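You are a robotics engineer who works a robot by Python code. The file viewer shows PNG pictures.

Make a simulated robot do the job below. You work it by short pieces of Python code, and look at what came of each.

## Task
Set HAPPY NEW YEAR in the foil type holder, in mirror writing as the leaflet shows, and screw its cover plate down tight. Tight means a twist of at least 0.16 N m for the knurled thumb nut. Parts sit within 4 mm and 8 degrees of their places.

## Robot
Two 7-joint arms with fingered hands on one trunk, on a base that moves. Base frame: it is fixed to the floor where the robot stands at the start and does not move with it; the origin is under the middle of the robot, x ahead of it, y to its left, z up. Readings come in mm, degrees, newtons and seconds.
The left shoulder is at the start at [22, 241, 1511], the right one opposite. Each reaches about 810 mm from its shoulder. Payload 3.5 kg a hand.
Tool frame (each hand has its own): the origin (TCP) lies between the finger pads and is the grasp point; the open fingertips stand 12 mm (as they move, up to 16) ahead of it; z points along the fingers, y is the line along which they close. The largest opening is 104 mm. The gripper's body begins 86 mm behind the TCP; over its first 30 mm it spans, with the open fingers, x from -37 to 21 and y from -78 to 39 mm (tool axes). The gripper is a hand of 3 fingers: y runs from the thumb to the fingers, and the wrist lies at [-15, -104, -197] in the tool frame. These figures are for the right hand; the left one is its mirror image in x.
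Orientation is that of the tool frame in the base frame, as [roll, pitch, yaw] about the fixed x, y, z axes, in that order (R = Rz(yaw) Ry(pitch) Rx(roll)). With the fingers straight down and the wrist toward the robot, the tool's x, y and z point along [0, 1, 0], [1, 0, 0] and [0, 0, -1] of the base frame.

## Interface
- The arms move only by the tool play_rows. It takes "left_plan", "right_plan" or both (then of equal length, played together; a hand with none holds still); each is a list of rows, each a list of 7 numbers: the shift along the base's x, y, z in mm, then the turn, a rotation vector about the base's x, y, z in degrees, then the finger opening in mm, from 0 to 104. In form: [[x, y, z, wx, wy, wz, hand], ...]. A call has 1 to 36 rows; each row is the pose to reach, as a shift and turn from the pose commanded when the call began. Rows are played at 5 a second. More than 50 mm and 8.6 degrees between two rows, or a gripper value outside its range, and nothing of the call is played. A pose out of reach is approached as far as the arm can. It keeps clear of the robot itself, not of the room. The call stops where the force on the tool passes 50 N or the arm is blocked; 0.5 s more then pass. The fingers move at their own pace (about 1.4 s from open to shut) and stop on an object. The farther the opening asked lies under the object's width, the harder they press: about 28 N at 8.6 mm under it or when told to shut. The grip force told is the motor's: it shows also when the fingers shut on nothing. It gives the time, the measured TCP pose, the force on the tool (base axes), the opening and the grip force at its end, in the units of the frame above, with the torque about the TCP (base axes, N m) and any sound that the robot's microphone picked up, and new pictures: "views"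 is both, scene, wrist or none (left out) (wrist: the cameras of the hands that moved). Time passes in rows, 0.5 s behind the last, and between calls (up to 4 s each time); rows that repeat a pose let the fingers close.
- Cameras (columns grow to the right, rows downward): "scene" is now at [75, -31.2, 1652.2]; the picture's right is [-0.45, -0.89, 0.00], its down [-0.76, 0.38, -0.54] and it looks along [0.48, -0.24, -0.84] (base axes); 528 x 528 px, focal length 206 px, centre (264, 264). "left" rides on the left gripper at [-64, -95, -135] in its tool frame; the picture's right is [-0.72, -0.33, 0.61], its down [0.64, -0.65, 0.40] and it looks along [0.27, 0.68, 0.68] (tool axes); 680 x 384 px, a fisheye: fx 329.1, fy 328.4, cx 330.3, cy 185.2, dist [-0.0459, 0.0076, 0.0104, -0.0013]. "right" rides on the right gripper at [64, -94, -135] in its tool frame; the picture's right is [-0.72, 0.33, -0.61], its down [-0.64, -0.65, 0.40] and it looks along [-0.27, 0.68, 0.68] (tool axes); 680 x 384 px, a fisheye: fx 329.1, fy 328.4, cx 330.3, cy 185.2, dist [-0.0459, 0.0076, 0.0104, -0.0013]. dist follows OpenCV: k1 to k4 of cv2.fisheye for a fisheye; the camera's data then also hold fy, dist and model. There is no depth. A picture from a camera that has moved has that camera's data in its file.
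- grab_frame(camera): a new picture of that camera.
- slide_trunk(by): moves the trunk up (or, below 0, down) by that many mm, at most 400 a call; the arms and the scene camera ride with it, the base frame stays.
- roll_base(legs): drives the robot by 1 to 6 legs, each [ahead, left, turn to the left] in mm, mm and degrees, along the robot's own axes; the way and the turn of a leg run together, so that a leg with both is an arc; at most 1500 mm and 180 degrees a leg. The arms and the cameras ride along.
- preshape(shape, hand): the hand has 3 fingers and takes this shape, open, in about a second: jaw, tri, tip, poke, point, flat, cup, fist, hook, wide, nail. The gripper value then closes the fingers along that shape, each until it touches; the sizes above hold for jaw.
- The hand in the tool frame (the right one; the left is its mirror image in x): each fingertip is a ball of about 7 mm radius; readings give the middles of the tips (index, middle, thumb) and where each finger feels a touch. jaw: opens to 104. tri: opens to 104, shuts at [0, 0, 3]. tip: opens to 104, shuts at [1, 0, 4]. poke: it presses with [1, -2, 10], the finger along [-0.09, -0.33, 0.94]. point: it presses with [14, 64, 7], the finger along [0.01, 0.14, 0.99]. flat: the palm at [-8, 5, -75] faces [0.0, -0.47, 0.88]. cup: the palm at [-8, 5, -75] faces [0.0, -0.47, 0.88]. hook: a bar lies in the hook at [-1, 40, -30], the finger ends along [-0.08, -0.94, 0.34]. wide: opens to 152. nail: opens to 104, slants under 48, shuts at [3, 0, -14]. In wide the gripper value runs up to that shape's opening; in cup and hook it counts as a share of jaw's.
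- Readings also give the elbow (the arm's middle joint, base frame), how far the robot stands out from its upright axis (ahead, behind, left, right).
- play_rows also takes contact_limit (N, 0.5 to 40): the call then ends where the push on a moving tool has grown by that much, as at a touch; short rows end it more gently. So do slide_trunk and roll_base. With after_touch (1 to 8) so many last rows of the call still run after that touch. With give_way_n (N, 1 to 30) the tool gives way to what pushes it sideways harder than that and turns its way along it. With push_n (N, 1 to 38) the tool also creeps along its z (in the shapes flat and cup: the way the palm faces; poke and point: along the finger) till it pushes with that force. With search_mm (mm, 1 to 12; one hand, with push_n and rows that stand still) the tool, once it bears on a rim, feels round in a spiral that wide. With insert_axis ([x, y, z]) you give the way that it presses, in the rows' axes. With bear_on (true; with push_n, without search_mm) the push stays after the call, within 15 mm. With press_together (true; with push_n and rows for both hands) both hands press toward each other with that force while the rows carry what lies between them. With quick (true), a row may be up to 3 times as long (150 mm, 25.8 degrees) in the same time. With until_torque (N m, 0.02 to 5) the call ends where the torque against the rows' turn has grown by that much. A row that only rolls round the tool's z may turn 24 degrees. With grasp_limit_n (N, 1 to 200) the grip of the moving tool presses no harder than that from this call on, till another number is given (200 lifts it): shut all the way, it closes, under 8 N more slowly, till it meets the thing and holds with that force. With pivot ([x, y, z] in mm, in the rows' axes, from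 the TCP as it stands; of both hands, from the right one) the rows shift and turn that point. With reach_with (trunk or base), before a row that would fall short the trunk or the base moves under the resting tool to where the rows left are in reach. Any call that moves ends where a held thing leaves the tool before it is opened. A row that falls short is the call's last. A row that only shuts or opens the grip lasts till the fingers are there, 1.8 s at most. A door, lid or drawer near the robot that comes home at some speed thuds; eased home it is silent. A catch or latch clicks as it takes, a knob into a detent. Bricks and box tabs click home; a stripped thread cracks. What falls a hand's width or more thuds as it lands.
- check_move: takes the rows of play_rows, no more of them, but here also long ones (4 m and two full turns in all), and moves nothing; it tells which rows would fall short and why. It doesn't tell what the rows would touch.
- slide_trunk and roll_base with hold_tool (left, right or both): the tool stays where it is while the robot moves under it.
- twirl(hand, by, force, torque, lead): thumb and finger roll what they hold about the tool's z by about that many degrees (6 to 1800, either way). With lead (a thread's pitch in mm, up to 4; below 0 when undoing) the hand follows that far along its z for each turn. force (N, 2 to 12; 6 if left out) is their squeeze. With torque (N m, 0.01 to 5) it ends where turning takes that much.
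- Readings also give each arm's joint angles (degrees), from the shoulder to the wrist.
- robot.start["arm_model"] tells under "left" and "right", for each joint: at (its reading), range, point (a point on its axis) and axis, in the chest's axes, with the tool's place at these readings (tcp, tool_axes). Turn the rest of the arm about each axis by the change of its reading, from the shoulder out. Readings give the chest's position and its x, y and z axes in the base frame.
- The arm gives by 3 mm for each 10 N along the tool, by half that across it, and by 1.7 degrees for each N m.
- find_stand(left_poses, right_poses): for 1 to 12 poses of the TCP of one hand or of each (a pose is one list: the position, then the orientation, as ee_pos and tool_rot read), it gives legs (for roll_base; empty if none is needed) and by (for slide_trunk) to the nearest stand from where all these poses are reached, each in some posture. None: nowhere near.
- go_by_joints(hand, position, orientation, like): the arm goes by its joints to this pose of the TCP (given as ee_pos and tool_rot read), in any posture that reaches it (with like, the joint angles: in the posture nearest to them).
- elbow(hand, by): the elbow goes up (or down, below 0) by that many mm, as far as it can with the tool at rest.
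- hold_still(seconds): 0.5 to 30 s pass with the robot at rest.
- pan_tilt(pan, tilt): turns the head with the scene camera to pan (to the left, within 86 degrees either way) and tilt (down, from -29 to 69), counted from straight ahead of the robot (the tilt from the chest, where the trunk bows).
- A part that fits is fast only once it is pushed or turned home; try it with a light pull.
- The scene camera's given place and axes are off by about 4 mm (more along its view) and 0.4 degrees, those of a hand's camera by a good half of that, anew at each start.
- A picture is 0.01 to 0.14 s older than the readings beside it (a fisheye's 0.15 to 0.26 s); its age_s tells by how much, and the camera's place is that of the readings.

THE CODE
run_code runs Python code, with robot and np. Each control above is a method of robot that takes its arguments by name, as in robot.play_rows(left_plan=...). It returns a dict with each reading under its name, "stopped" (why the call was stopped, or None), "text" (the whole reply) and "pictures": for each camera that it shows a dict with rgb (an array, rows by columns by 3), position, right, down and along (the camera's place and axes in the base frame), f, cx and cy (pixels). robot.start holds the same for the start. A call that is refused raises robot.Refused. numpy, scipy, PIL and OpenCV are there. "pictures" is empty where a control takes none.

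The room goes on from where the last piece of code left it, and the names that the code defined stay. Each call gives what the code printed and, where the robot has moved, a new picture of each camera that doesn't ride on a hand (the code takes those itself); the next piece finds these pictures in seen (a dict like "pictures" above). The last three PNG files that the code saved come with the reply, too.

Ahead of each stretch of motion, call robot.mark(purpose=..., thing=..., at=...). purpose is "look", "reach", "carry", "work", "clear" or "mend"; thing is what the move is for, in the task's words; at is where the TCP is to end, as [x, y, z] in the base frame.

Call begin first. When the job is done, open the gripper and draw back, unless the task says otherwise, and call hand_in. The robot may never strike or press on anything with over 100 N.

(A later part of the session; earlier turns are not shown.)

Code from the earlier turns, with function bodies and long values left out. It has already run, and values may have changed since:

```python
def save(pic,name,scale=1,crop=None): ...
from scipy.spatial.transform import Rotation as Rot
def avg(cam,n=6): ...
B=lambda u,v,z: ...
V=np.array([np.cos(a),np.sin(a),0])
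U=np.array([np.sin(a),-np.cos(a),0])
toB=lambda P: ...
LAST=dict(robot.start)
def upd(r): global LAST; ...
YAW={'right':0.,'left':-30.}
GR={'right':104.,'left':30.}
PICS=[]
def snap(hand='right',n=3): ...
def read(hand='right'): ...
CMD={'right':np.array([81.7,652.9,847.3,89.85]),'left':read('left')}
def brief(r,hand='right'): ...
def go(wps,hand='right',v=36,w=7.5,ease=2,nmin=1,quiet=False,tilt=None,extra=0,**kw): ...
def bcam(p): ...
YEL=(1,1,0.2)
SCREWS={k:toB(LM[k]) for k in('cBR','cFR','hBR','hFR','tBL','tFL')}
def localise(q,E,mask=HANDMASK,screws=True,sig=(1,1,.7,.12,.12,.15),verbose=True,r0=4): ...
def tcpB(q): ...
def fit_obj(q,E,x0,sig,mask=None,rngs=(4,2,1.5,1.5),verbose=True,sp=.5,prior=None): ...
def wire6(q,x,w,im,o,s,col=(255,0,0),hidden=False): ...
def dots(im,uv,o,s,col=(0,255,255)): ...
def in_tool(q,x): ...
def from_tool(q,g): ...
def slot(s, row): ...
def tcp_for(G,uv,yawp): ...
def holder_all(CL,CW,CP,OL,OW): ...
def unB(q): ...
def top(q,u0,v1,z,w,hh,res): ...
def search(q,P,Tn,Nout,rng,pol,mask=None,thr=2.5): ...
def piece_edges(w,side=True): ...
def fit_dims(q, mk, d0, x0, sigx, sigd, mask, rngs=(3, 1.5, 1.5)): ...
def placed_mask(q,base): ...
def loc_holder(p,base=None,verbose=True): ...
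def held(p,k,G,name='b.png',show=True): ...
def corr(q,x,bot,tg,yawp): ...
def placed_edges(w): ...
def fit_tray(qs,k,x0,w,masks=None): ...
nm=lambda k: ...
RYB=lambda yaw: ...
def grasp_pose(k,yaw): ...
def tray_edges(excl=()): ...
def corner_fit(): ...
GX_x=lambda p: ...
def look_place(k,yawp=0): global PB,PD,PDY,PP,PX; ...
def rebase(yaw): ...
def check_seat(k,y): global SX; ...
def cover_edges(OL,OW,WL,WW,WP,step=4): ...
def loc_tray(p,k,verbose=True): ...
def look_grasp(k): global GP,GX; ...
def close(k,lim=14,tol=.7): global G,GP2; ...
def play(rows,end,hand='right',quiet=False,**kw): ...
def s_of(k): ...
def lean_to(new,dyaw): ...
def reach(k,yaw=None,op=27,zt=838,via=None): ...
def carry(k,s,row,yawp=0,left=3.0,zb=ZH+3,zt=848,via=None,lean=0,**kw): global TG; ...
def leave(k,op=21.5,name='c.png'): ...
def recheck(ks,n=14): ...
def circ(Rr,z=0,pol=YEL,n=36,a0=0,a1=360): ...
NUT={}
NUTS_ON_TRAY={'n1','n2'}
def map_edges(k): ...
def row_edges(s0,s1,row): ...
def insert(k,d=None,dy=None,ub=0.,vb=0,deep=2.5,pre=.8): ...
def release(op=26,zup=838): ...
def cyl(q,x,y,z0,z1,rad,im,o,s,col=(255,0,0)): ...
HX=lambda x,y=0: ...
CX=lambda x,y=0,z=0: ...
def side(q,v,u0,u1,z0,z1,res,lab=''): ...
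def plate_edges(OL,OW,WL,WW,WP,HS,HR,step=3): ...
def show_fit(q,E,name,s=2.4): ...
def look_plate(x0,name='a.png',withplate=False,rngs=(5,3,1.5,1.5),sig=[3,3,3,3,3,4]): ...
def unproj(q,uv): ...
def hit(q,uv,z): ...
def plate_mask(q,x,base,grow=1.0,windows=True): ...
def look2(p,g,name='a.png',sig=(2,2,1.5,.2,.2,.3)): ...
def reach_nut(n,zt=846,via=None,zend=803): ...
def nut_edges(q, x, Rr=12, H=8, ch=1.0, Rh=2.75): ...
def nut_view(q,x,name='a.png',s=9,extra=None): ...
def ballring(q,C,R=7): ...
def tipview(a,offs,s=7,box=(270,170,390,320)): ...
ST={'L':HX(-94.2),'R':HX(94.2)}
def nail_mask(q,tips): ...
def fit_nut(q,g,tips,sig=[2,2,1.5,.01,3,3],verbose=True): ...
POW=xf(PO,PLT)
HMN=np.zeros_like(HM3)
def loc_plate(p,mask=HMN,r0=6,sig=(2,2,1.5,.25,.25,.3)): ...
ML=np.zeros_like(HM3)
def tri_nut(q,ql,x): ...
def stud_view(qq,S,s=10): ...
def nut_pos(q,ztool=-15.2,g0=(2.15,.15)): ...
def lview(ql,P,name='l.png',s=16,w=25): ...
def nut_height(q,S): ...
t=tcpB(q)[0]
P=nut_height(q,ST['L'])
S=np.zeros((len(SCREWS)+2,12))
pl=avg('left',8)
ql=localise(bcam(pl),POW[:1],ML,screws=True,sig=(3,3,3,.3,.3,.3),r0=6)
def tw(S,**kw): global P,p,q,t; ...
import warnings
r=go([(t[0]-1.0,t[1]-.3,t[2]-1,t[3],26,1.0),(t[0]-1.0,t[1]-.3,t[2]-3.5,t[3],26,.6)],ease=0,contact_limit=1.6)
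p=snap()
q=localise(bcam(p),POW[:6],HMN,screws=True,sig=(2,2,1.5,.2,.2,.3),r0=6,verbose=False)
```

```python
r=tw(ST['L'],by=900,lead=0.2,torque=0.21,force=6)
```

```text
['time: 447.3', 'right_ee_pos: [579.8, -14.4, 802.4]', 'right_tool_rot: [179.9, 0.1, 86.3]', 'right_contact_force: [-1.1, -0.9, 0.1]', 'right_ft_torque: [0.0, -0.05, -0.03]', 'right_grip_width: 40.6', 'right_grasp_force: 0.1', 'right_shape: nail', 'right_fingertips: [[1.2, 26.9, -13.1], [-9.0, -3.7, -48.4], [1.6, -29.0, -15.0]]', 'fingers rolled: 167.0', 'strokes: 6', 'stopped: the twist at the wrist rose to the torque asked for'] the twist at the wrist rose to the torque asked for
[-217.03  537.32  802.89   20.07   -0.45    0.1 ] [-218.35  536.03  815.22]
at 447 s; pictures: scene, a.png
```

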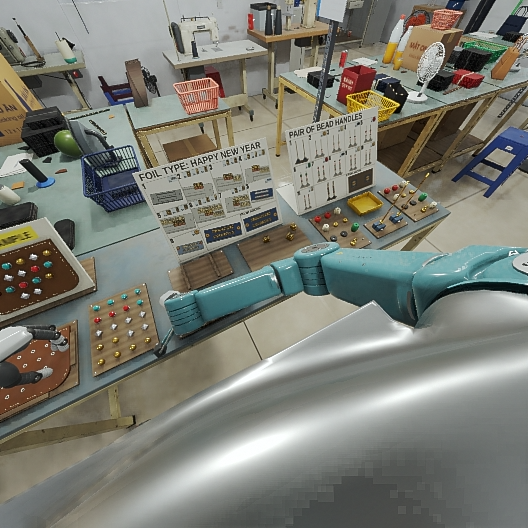

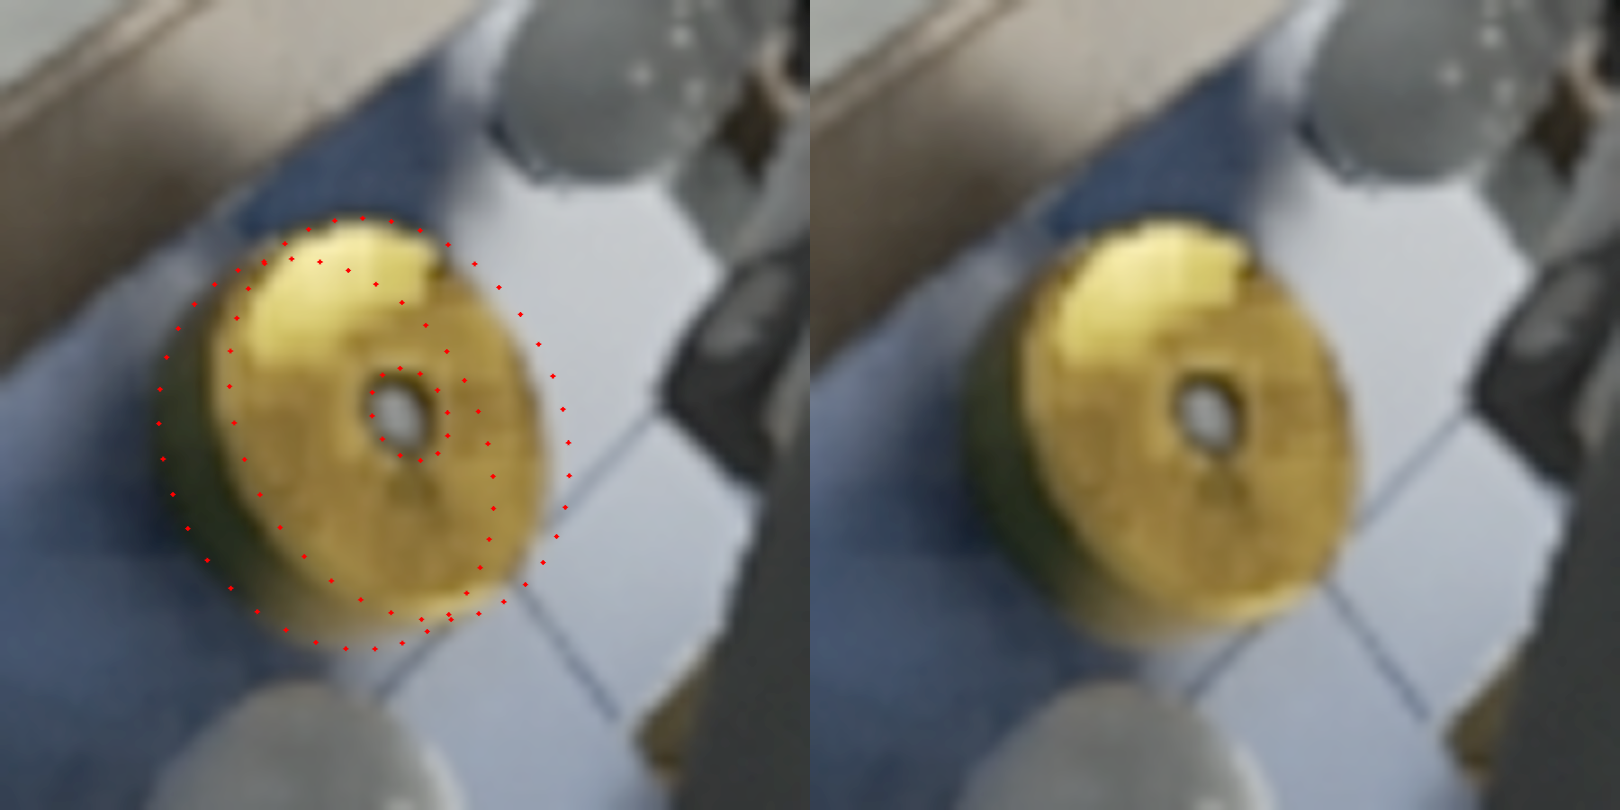

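```python
YAW['right']=20.;GR['right']=40.6;CMD['right']=t[:4].copy()
print(in_tool(q,np.r_[ST['L'][:2],812,0,0,0])[0],read())
tg=ST['L'][:2]-RYB(t[3]).apply([1.8,0.0,0])[:2]
r=go([(tg[0],tg[1],t[2]-4.6,t[3],32,2.5)],ease=0,contact_limit=3)
def tq(n=4):
    T=[];F=[]
    for _ in range(n):
        r=upd(robot.hold_still(seconds=0.5));T.append(toB(np.array(r['right_ft_torque'])));F.append(toB(np.array(r['right_contact_force'])))
    return np.mean(T,0),np.mean(F,0)
T0=toB(np.array(r['right_ft_torque']))
r=play([[0,0,0,0,0,0,0.]]*2,list(CMD['right'])+[0],grasp_limit_n=20)
print(r['right_fingertips'])
p=snap();q=localise(bcam(p),POW[:6],HMN,screws=True,sig=(2,2,1.5,.2,.2,.3),r0=6,verbose=False);p['q']=q;t=tcpB(q)[0];print(t,in_tool(q,np.r_[ST['L'][:2],812,0,0,0])[0])
lview(q,np.r_[ST['L'][:2],812.3],'a.png',9,45)
```

```text
[ 1.61 -0.89 -9.1 ] [-216.11  537.71  802.4    19.6 ]
2 rows t 448.3 stop None | cmd [-216.53  536.62  798.29   20.07] read [-214.44  537.88  799.4    19.7 ] rp [179.9, 0.0] F [-0.6  0.2 -0.1] T [-0.02  0.   -0.01] w 33.9 g 4.9
2 rows t 449.8 stop None | cmd [-216.53  536.62  798.29   20.07] read [-214.78  537.41  799.7    19.7 ] rp [179.9, 0.0] F [ 0.5 -0.7  0.1] T [-0.02  0.    0.04] w 19.9 g 19.6 right_touch: [[3.1, 13.1, -9.8], -, [1.7, -11.2, -8.5]]
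[[1.6, 16.9, -13.9], [-8.6, -3.7, -51.6], [1.8, -16.4, -14.6]]
[-216.45  536.54  797.95   20.06   -0.25    0.1 ] [  1.89   0.05 -14.05]
at 450 s; pictures: scene, a.png
```

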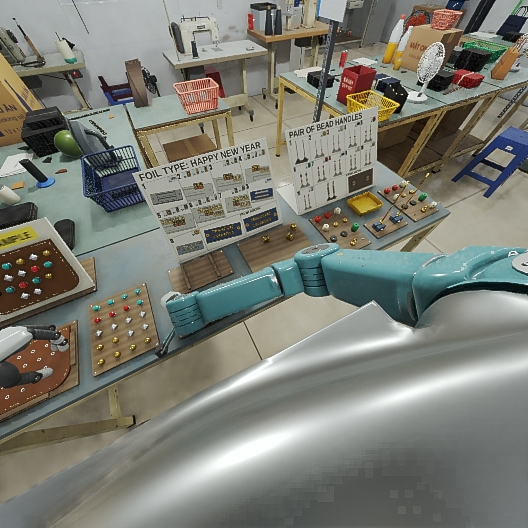

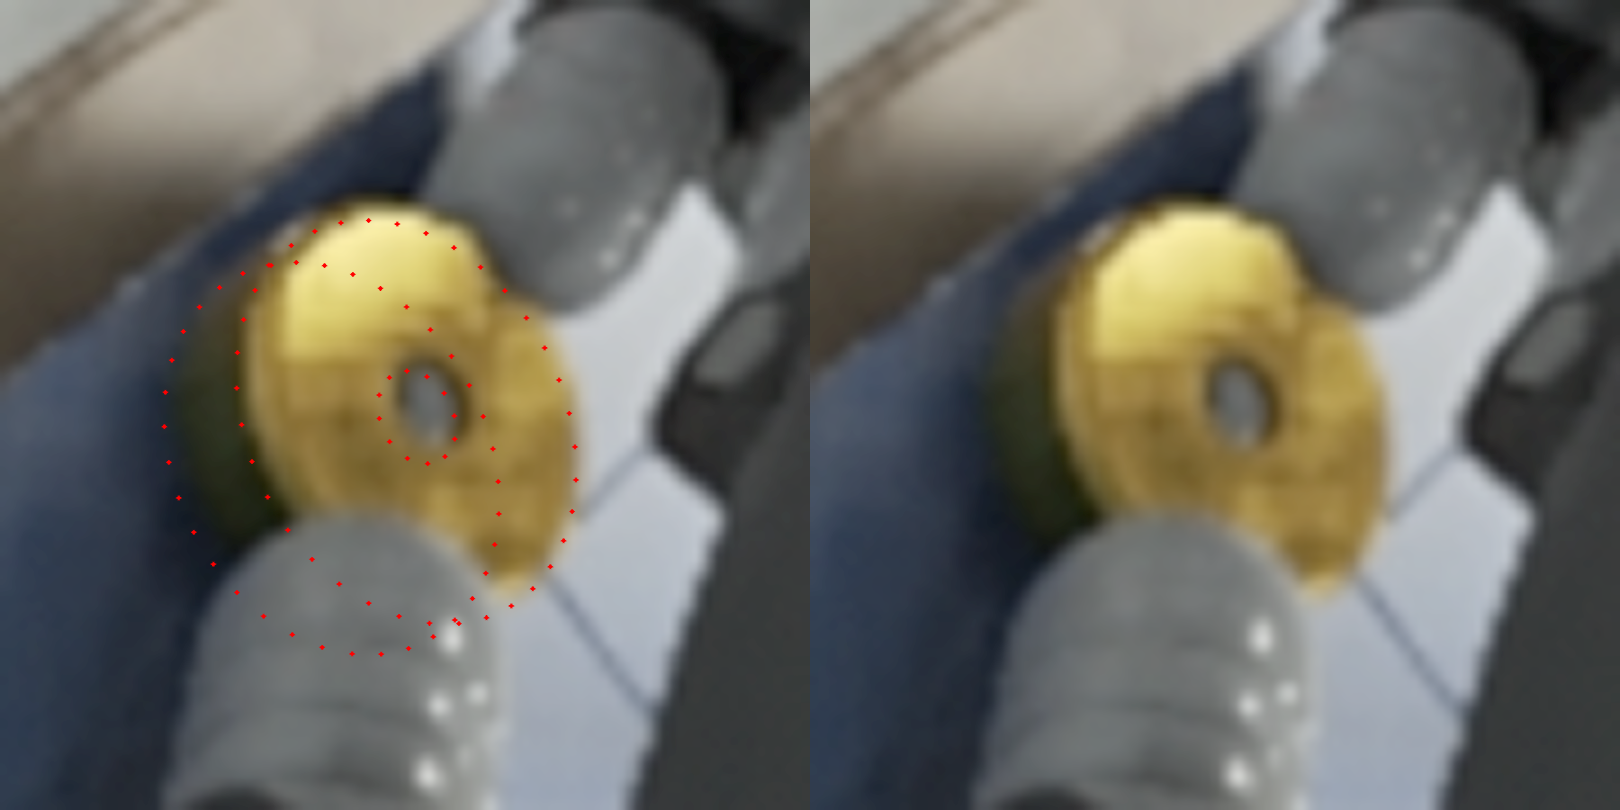

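```python
def snug(deg=30,T=0.25,step=2.0):
    tips=np.array(LAST['right_fingertips']);m=(tips[0]+tips[2])/2;m[2]=-12
    Rb=Rot.from_euler('xyz',LAST['right_tool_rot'],degrees=True);pv=Rb.apply(m)
    rows=[[0,0,0,0,0,-float(a),0.] for a in np.arange(step,deg+.1,step)]
    y0=read()[3];c=CMD['right'].copy()
    r=upd(robot.play_rows(right_plan=rows,until_torque=T,pivot=[float(a) for a in pv]))
    YAW['right']=YAW['right']-deg/2;y1=read()[3];YAW['right']=y1;CMD['right']=read();brief(r);print('turned',y1-y0,r['right_fingertips'])
    return r
r=snug()
p=snap();lview(localise(bcam(p),POW[:6],HMN,screws=True,sig=(2,2,1.5,.2,.2,.3),r0=6,verbose=False),np.r_[ST['L'][:2],812.3],'a.png',9,45)
```

```text
t 455.3 stop None | cmd [-211.15  537.56  799.4    -9.8 ] read [-211.15  537.56  799.4    -9.8 ] rp [179.9, 0.3] F [ 7.5 -4.7  3.7] T [0.   0.1  0.23] w 17.9 g 19.8 right_touch: [[4.8, 10.0, -8.9], -, [3.5, -11.8, -9.2]]
turned -29.49947640308523 [[2.4, 16.8, -14.7], [-9.1, -2.3, -58.2], [0.2, -17.4, -15.2]]
at 455 s; pictures: scene, a.png
```

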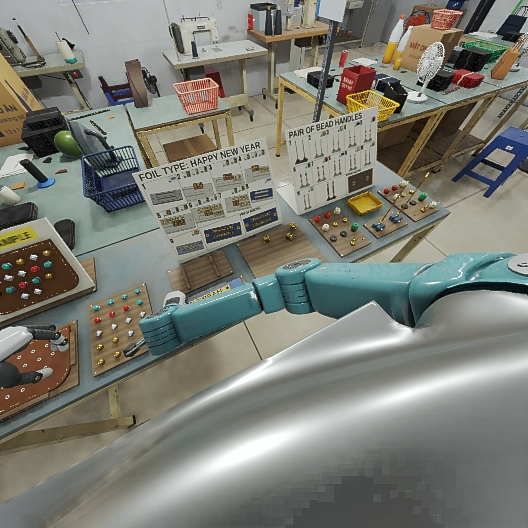

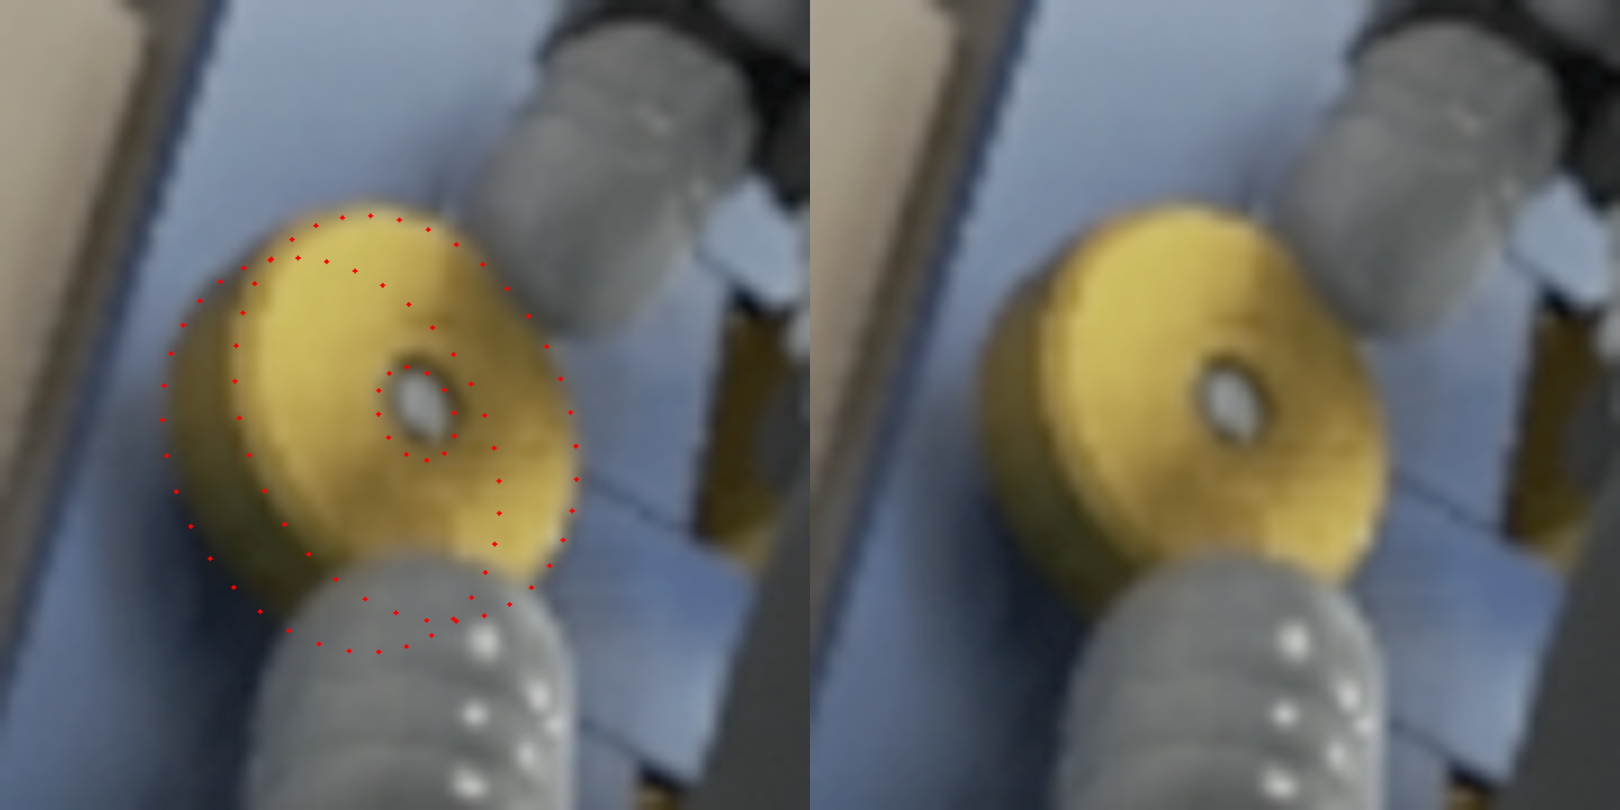

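```python
def nut_fit_seated(q,S,mask=None):
    x=np.r_[S[:2],812.3,0,0,0];d=q['position']-x[:3];a=np.degrees(np.arctan2(d[1],d[0]))
    E=np.vstack([circ(11.7,-.4,YEL,24,a+95,a+265),circ(11.7,-8.6,YEL,12,a-80,a+10)])
    x,_=fit_obj(q,E,x,[3,3,.01,.01,.01,.01],mask,rngs=(4,2,1.5),verbose=False);return x
q=localise(bcam(p),POW[:6],HMN,screws=True,sig=(2,2,1.5,.2,.2,.3),r0=6,verbose=False);t=tcpB(q)[0]
gi=in_tool(q,np.r_[ST['L'][:2],812,0,0,0])[0];print(t,gi)
T,F=tq(3)
rr=-RYB(t[3]).apply([gi[0]+1.3,gi[1],0])/1000
print(T,F,'about stud',T[2]+np.cross(rr,F)[2],LAST['right_grasp_force'],LAST.get('right_touch'))
```

```text
[-214.05  535.85  798.4    -9.46   -0.1    -0.25] [  4.08  -0.55 -13.62]
[0.   0.1  0.22] [ 8.52 -5.11  4.33] about stud 0.195276931346164 19.4 [[6.8, 10.6, -8.8], None, [3.9, -12.2, -8.9]]
at 457 s; pictures: scene
```

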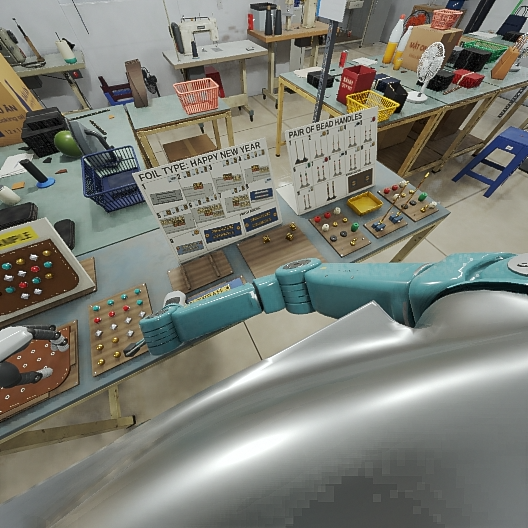

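```python
tips=np.array(LAST['right_fingertips']);Rb=Rot.from_euler('xyz',LAST['right_tool_rot'],degrees=True);pv=Rb.apply([4.5,-.5,-12])
sh=RYB(t[3]).apply([2.4,0,0])
rows=[[*map(float,B(*(sh*min(1,(i+1)/3)))),0,0,-1.5*(i+1),0.] for i in range(8)]
r=upd(robot.play_rows(right_plan=rows,until_torque=0.07,pivot=[float(a) for a in pv],grasp_limit_n=28));CMD['right']=read();brief(r);print(r['right_fingertips'])
p=snap();q=localise(bcam(p),POW[:6],HMN,screws=True,sig=(2,2,1.5,.2,.2,.3),r0=6,verbose=False);t=tcpB(q)[0]
gi=in_tool(q,np.r_[ST['L'][:2],812,0,0,0])[0];print(t,gi)
T,F=tq(2);rr=-RYB(t[3]).apply([gi[0]+1.3,gi[1],0])/1000
print(T,F,'about stud',T[2]+np.cross(rr,F)[2],LAST['right_grasp_force'],LAST.get('right_touch'))
lview(q,np.r_[ST['L'][:2],812.3],'a.png',9,45)
```

```text
t 459.7 stop stopped in row 8 (right hand): the torque grew by the amount asked; the commanded pose is now the measured one | cmd [-208.24  533.59  797.6   -21.09] read [-208.24  533.59  797.6   -21.09] rp [179.5, 0.6] F [ 7.4 -5.5  1.8] T [0.07 0.06 0.27] w 16.8 g 27.5 right_touch: [[6.2, 11.5, -8.2], -, [8.1, -10.4, -9.3]]
[[2.4, 16.8, -14.7], [-9.1, -2.3, -58.2], [2.6, -16.6, -15.0]]
[-211.7   533.68  797.7   -20.86   -0.01   -0.42] [  6.82  -0.12 -14.35]
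[0.06 0.11 0.28] [ 7.98 -5.76  2.5 ] about stud 0.2582256415588419 27.6 [[5.8, 11.5, -7.8], None, [8.5, -11.2, -8.9]]
at 461 s; pictures: scene, a.png
```

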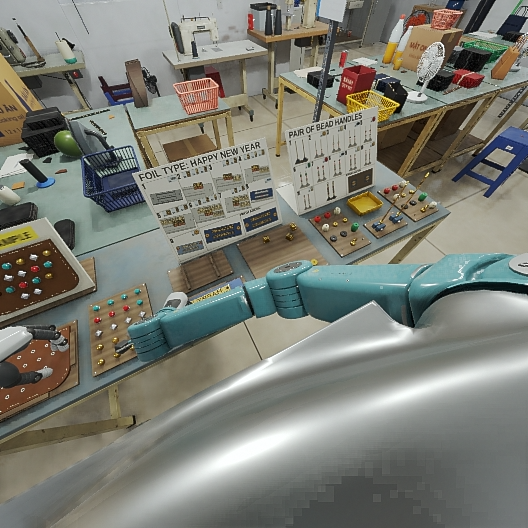

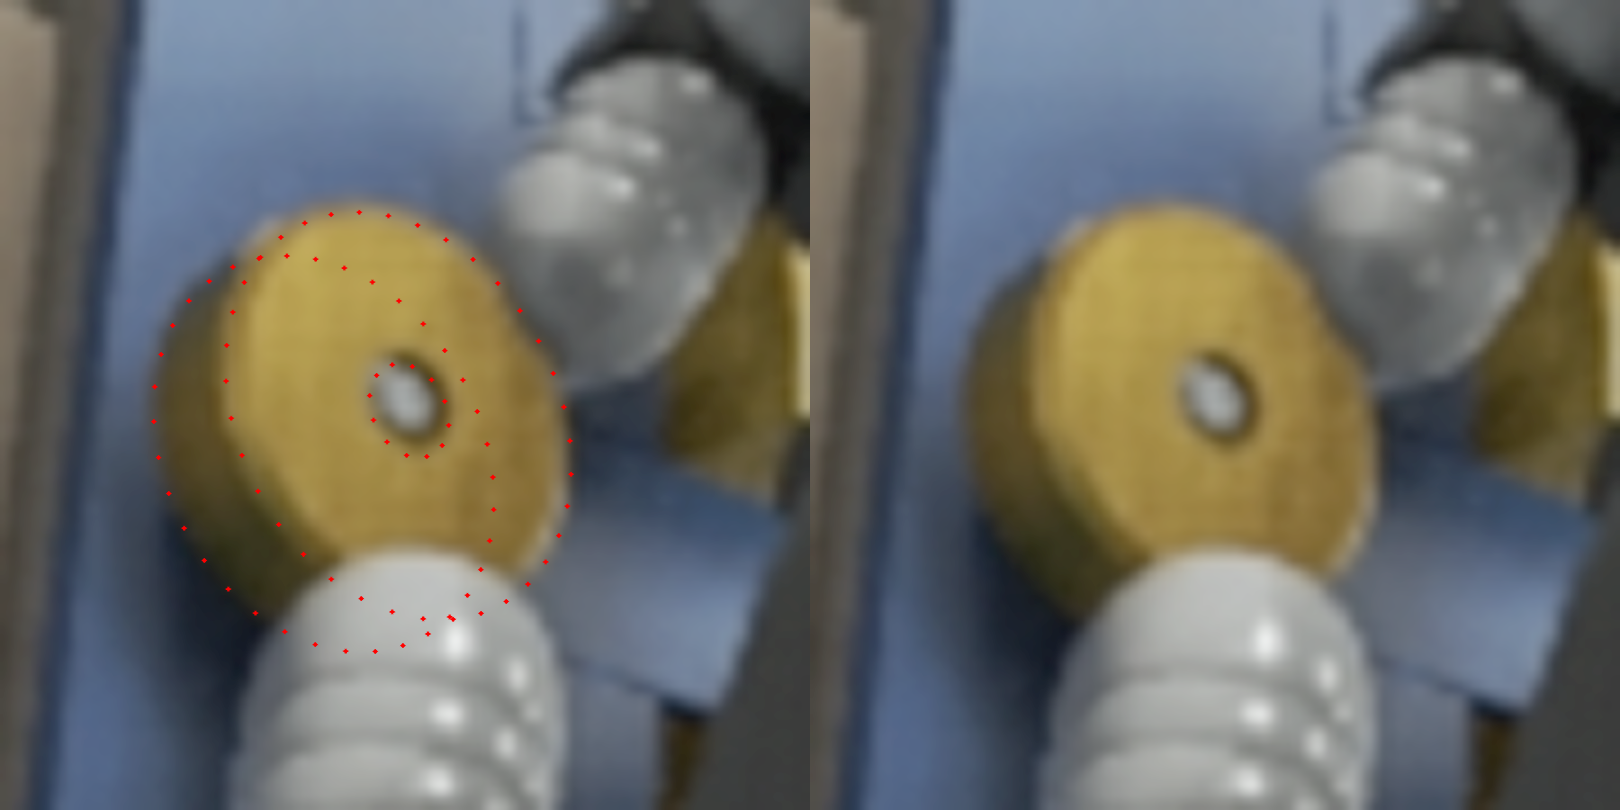

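```python
CMD['right']=t[:4].copy();YAW['right']=t[3];GR['right']=0
robot.mark(purpose='clear',thing='thumb nut',at=[float(a) for a in B(t[0],t[1],815)])
r=play([[0,0,0,0,0,0,31.]],list(CMD['right'])+[31])
p=snap();q=localise(bcam(p),POW[:6],HMN,screws=True,sig=(2,2,1.5,.2,.2,.3),r0=6,verbose=False);t=tcpB(q)[0];print(t);CMD['right']=t[:4].copy()
gp=NUT['n2'][:2]-RYB(0).apply([1.2,-.3,0])[:2]
robot.mark(purpose='reach',thing='thumb nut',at=[float(a) for a in B(gp[0],gp[1],780)])
r=go([(t[0]-1,t[1],t[2]+14,t[3],32,7),(t[0]+8,t[1],828,t[3]+3,34,14),(t[0]+90,t[1]-2,832,-8,36),(gp[0]-30,gp[1],820,0,36),(gp[0],gp[1],802,0,36,18),(gp[0],gp[1],790,0,36,8)],tilt=-(U*t[4]+V*t[5]))
p=snap();q=loc_tray(p,'n2');t=tcpB(q)[0];print(t,r['right_fingertips'])
x0=NUT['n2'][:6].copy();ho,fa,ne,bo=nut_edges(q,x0)
x,_=fit_obj(q,np.vstack([ho,ho,fa]),x0,[3,3,.01,.01,.01,.01],None,rngs=(5,3,1.5,1.5));gi=in_tool(q,x)[0];print(gi)
save(p['rgb'],'b.png',2);nut_view(q,x)
```

```text
1 rows t 462.6 stop None | cmd [-211.7   533.68  797.7   -20.86] read [-208.58  533.88  797.2   -21.09] rp [179.5, 0.7] F [-0.5 -0.6 -0.2] T [-0.03  0.02 -0.04] w 31.3 g 0.0
[-211.63  533.43  797.71  -20.98    0.01   -0.58]
21 rows t 467.1 stop None | cmd [238.4 521.2 790.    0. ] read [239.46 522.25 789.1   -0.5 ] rp [179.6, 0.2] F [-0.6 -0.6 -0.1] T [ 0.01  0.   -0.03] w 35.9 g 0.0
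loc e [-0.4   1.17 -0.37  0.1   0.15 -0.09] n 35 1 med px 0.25 sd [0.96 0.48 0.51 0.14 0.16 0.16]
[236.91 523.77 790.19  -0.46   0.65  -0.08] [[2.3, 25.6, -14.2], [-9.1, -3.9, -47.0], [1.5, -25.8, -14.8]]
fit [237.1  519.37 795.1    0.    -0.     0.  ] n 47 / 48 med px 0.18 sd [0.07 0.07 0.01 0.01 0.01 0.01]
[-0.23 -4.34 -4.96]
at 467 s; pictures: scene, b.png, a.png
```

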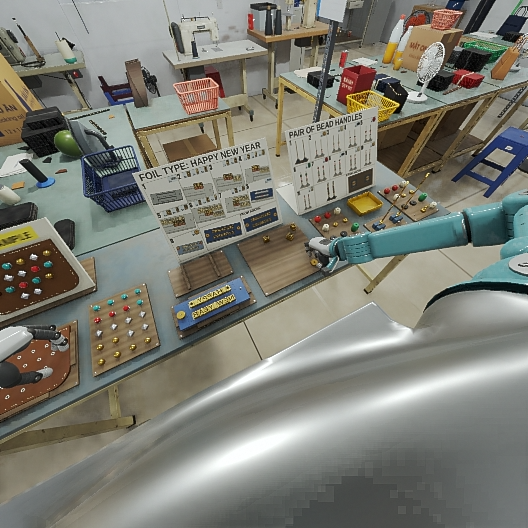

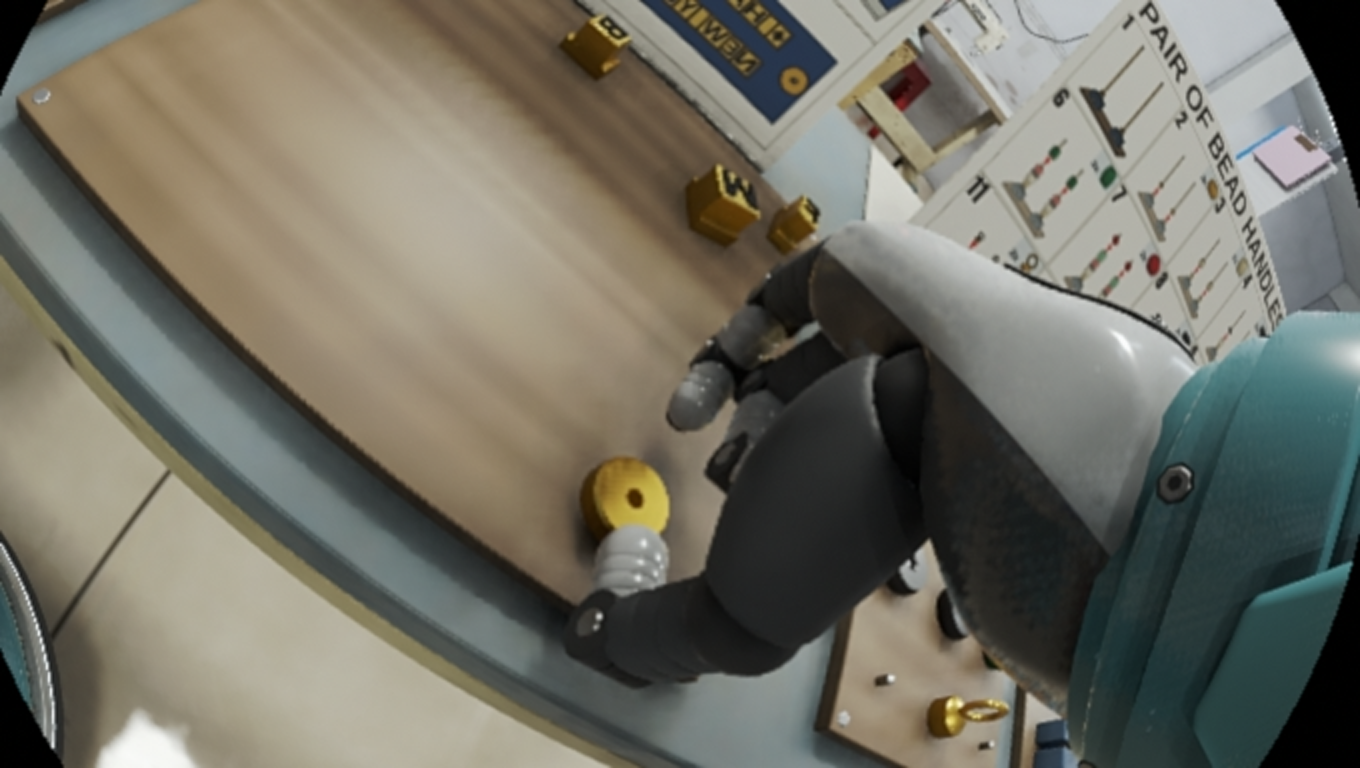

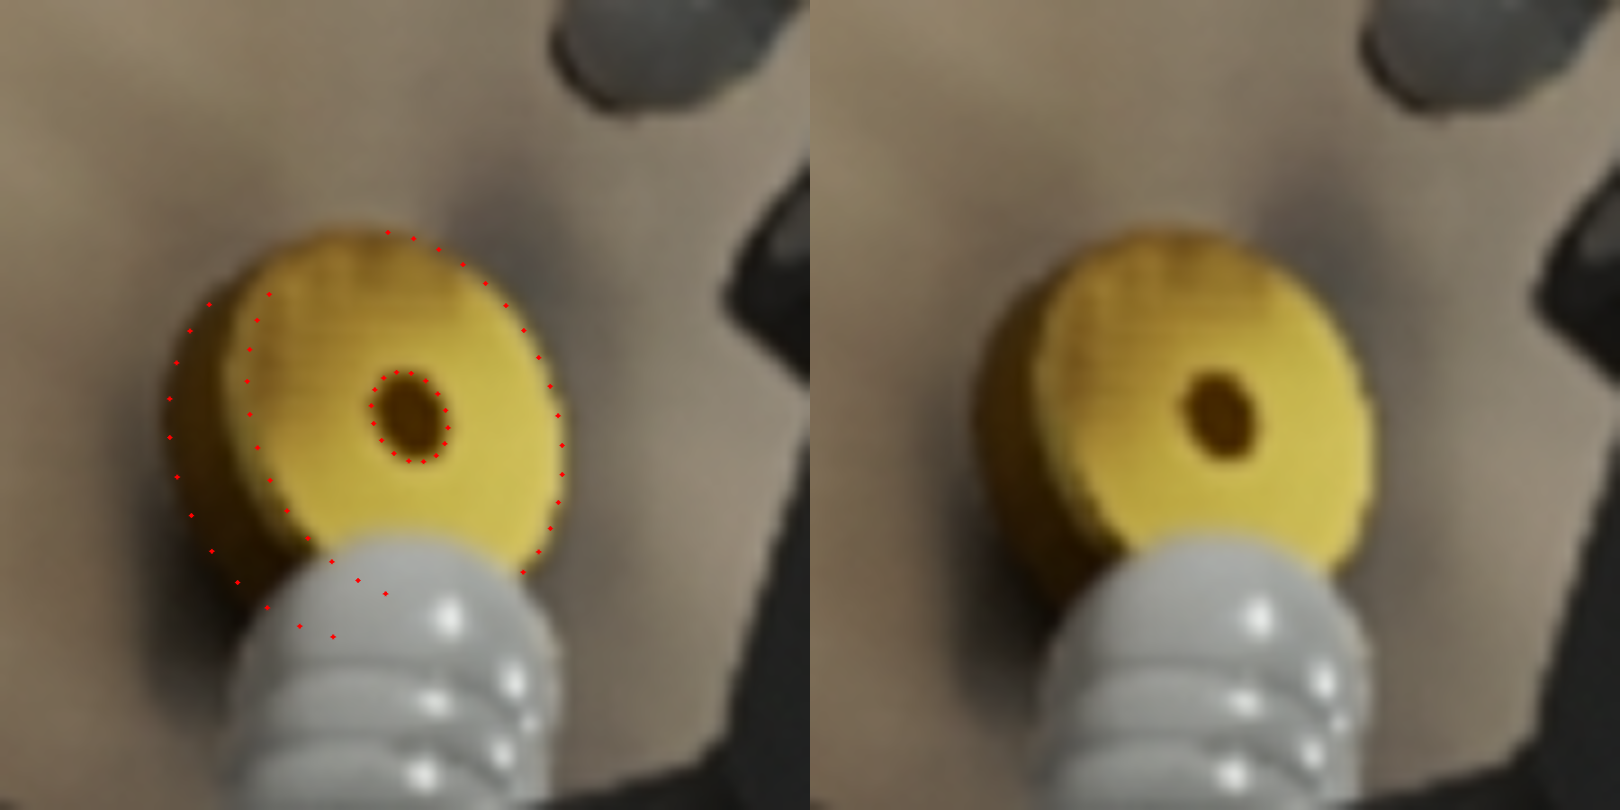

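```python
CMD['right']=t[:4].copy();YAW['right']=0
d=RYB(0).apply([gi[0]-1.0,gi[1]+.3,0])
r=go([(t[0]+d[0]*.8,t[1]+d[1]*.8,787,t[3],36,4.5),(t[0]+d[0],t[1]+d[1],783.5,t[3],36,3.5),(t[0]+d[0],t[1]+d[1],776,t[3],36,1.5)],ease=0,contact_limit=2.5)
p=snap();q=loc_tray(p,'n2');t=tcpB(q)[0];print(t,r['right_fingertips'])
x,_=fit_obj(q,np.vstack([ho,ho,fa]),x,[3,3,.01,.01,.01,.01],None,rngs=(4,1.5,1.5));gi=in_tool(q,x)[0];print(gi)
if t[2]<782 and abs(gi[0]-1)<2 and abs(gi[1])<3:
    r=play([[0,0,0,0,0,0,36.]]*2,list(CMD['right'])+[36],push_n=3)
    r=play([[0,0,0,0,0,0,0.]]*5,list(CMD['right'])+[0],push_n=3,grasp_limit_n=5);print(r['right_fingertips'])
    p=snap();q=loc_tray(p,'n2');t=tcpB(q)[0];print(t)
    x,_=fit_obj(q,np.vstack([ho,ho,fa]),x,[3,3,.01,.01,.01,.01],None,rngs=(4,1.5,1.5));gi=in_tool(q,x)[0];print(gi)
nut_view(q,x)
```

```text
8 rows t 469.0 stop stopped in row 7 (right hand): the force on the tool changed by as much as was asked; the commanded pose now lies on the row's line, as far along as the tool got | cmd [239.58 519.69 781.9   -0.4 ] read [239.58 519.69 781.9   -0.4 ] rp [179.4, 0.2] F [-1.4 -0.3  1.4] T [-0.01  0.03  0.02] w 36.1 g 0.1 right_touch: [[4.4, 20.7, -7.1], -, -]
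loc e [-0.55 -0.69 -0.14 -0.11  0.02 -0.1 ] n 25 1 med px 0.26 sd [0.9  0.46 0.52 0.14 0.14 0.16]
[237.24 518.96 779.58  -0.56   0.55  -0.2 ] [[2.3, 25.6, -14.2], [-9.1, -3.9, -47.0], [1.5, -25.8, -14.8]]
fit [237.39 519.25 795.1    0.    -0.     0.  ] n 44 / 48 med px 0.20 sd [0.07 0.08 0.01 0.01 0.01 0.01]
[ -0.2    0.44 -15.51]
2 rows t 469.8 stop None | cmd [239.55 520.   781.6   -0.59] read [239.55 520.   781.6   -0.59] rp [179.2, 0.4] F [-0.5 -0.8  3.4] T [ 0.07  0.03 -0.01] w 36.0 g 0.1 right_touch: [[4.6, 21.4, -7.0], -, -]
5 rows t 471.3 stop None | cmd [239.57 519.46 781.4   -0.5 ] read [239.57 519.46 781.4   -0.5 ] rp [179.7, 0.2] F [0.4 0.4 3.4] T [0.01 0.02 0.02] w 20.3 g 5.2 right_touch: [[3.9, 12.5, -11.1], -, [1.8, -12.2, -14.3]]
[[2.8, 16.1, -13.7], [-8.9, -3.7, -51.6], [2.6, -18.4, -15.1]]
loc e [-0.97  0.73 -0.56 -0.04  0.05  0.  ] n 26 1 med px 0.33 sd [0.93 0.45 0.52 0.14 0.15 0.16]
[237.07 519.32 778.96  -0.5    0.23   0.04]
fit [237.5  519.44 795.1    0.    -0.     0.  ] n 45 / 48 med px 0.27 sd [0.08 0.08 0.01 0.01 0.01 0.01]
[ -0.41   0.18 -16.14]
at 471 s; pictures: scene, a.png
```

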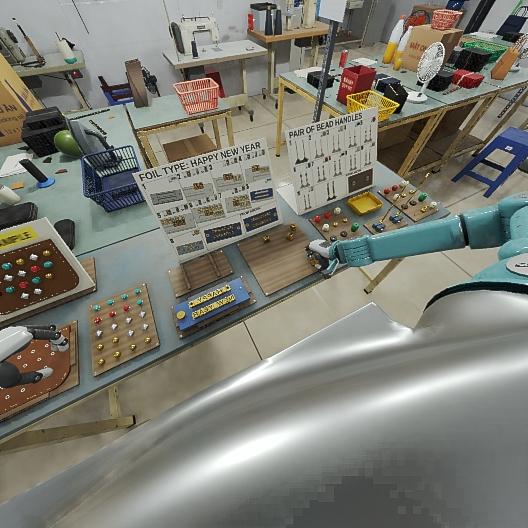

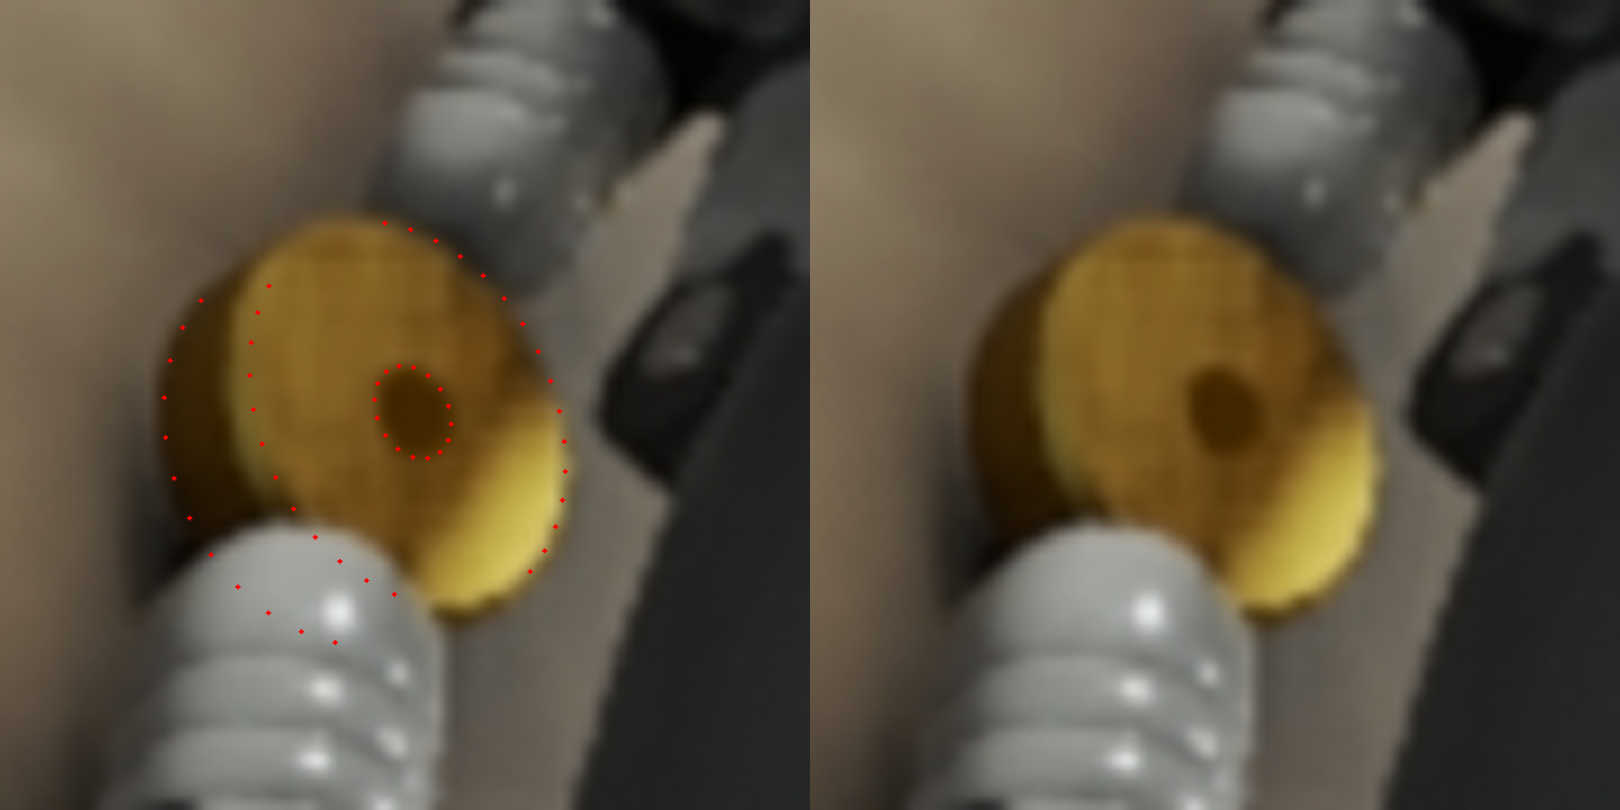

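```python
CMD['right']=t[:4].copy();NUTS_ON_TRAY.discard('n2');g2n=gi.copy()
tg=ST['R'][:2]-RYB(0).apply([-.4,0.1,0])[:2]
robot.mark(purpose='carry',thing='thumb nut',at=[float(a) for a in B(tg[0],tg[1],800)])
r=go([(t[0],t[1],t[2]+14,t[3],0,5),(t[0]-14,t[1]+1,812,0,0,12),(t[0]-70,t[1]+5,824,0,0,28),(tg[0]+25,tg[1],824,0,0,28),(tg[0],tg[1],818,0,0,13),(tg[0],tg[1],809,0,0,6)],ease=3)
p=snap();q=loc_plate(p);t=tcpB(q)[0];P,gi=nut_pos(q,-15.6,(-.4,.2));print(t,P,gi,'off',P[:2]-ST['R'][:2],r['right_fingertips'])
S=np.zeros((len(SCREWS)+2,12));S[:,:3]=list(SCREWS.values())+[np.r_[ST[k][:2],812.2] for k in 'LR']
show_fit(q,np.vstack([POW,S]),'b.png',2);lview(q,P,'a.png',9,45)
```

```text
20 rows t 475.6 stop None | cmd [-30.24 538.2  809.     0.  ] read [-29.04 537.92 810.9    0.1 ] rp [179.8, 0.1] F [-1.2  1.   0.2] T [ 0.01  0.03 -0.01] w 19.1 g 4.9 right_touch: [[3.6, 12.1, -14.0], -, [2.2, -11.3, -15.4]]
loc e [-0.57  1.28 -0.14 -0.29 -0.16  0.42] n 137 2 med px 0.05 sd [0.56 0.17 0.33 0.09 0.11 0.06]
[-30.22 539.33 809.44   0.6   -0.02  -0.21] [-30.3  539.95 825.04] [  0.01   0.62 -15.6 ] off [-0.46  1.65] [[3.4, 16.8, -13.5], [-8.1, -3.3, -56.4], [2.6, -18.4, -15.1]]
at 476 s; pictures: scene, b.png, a.png
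```

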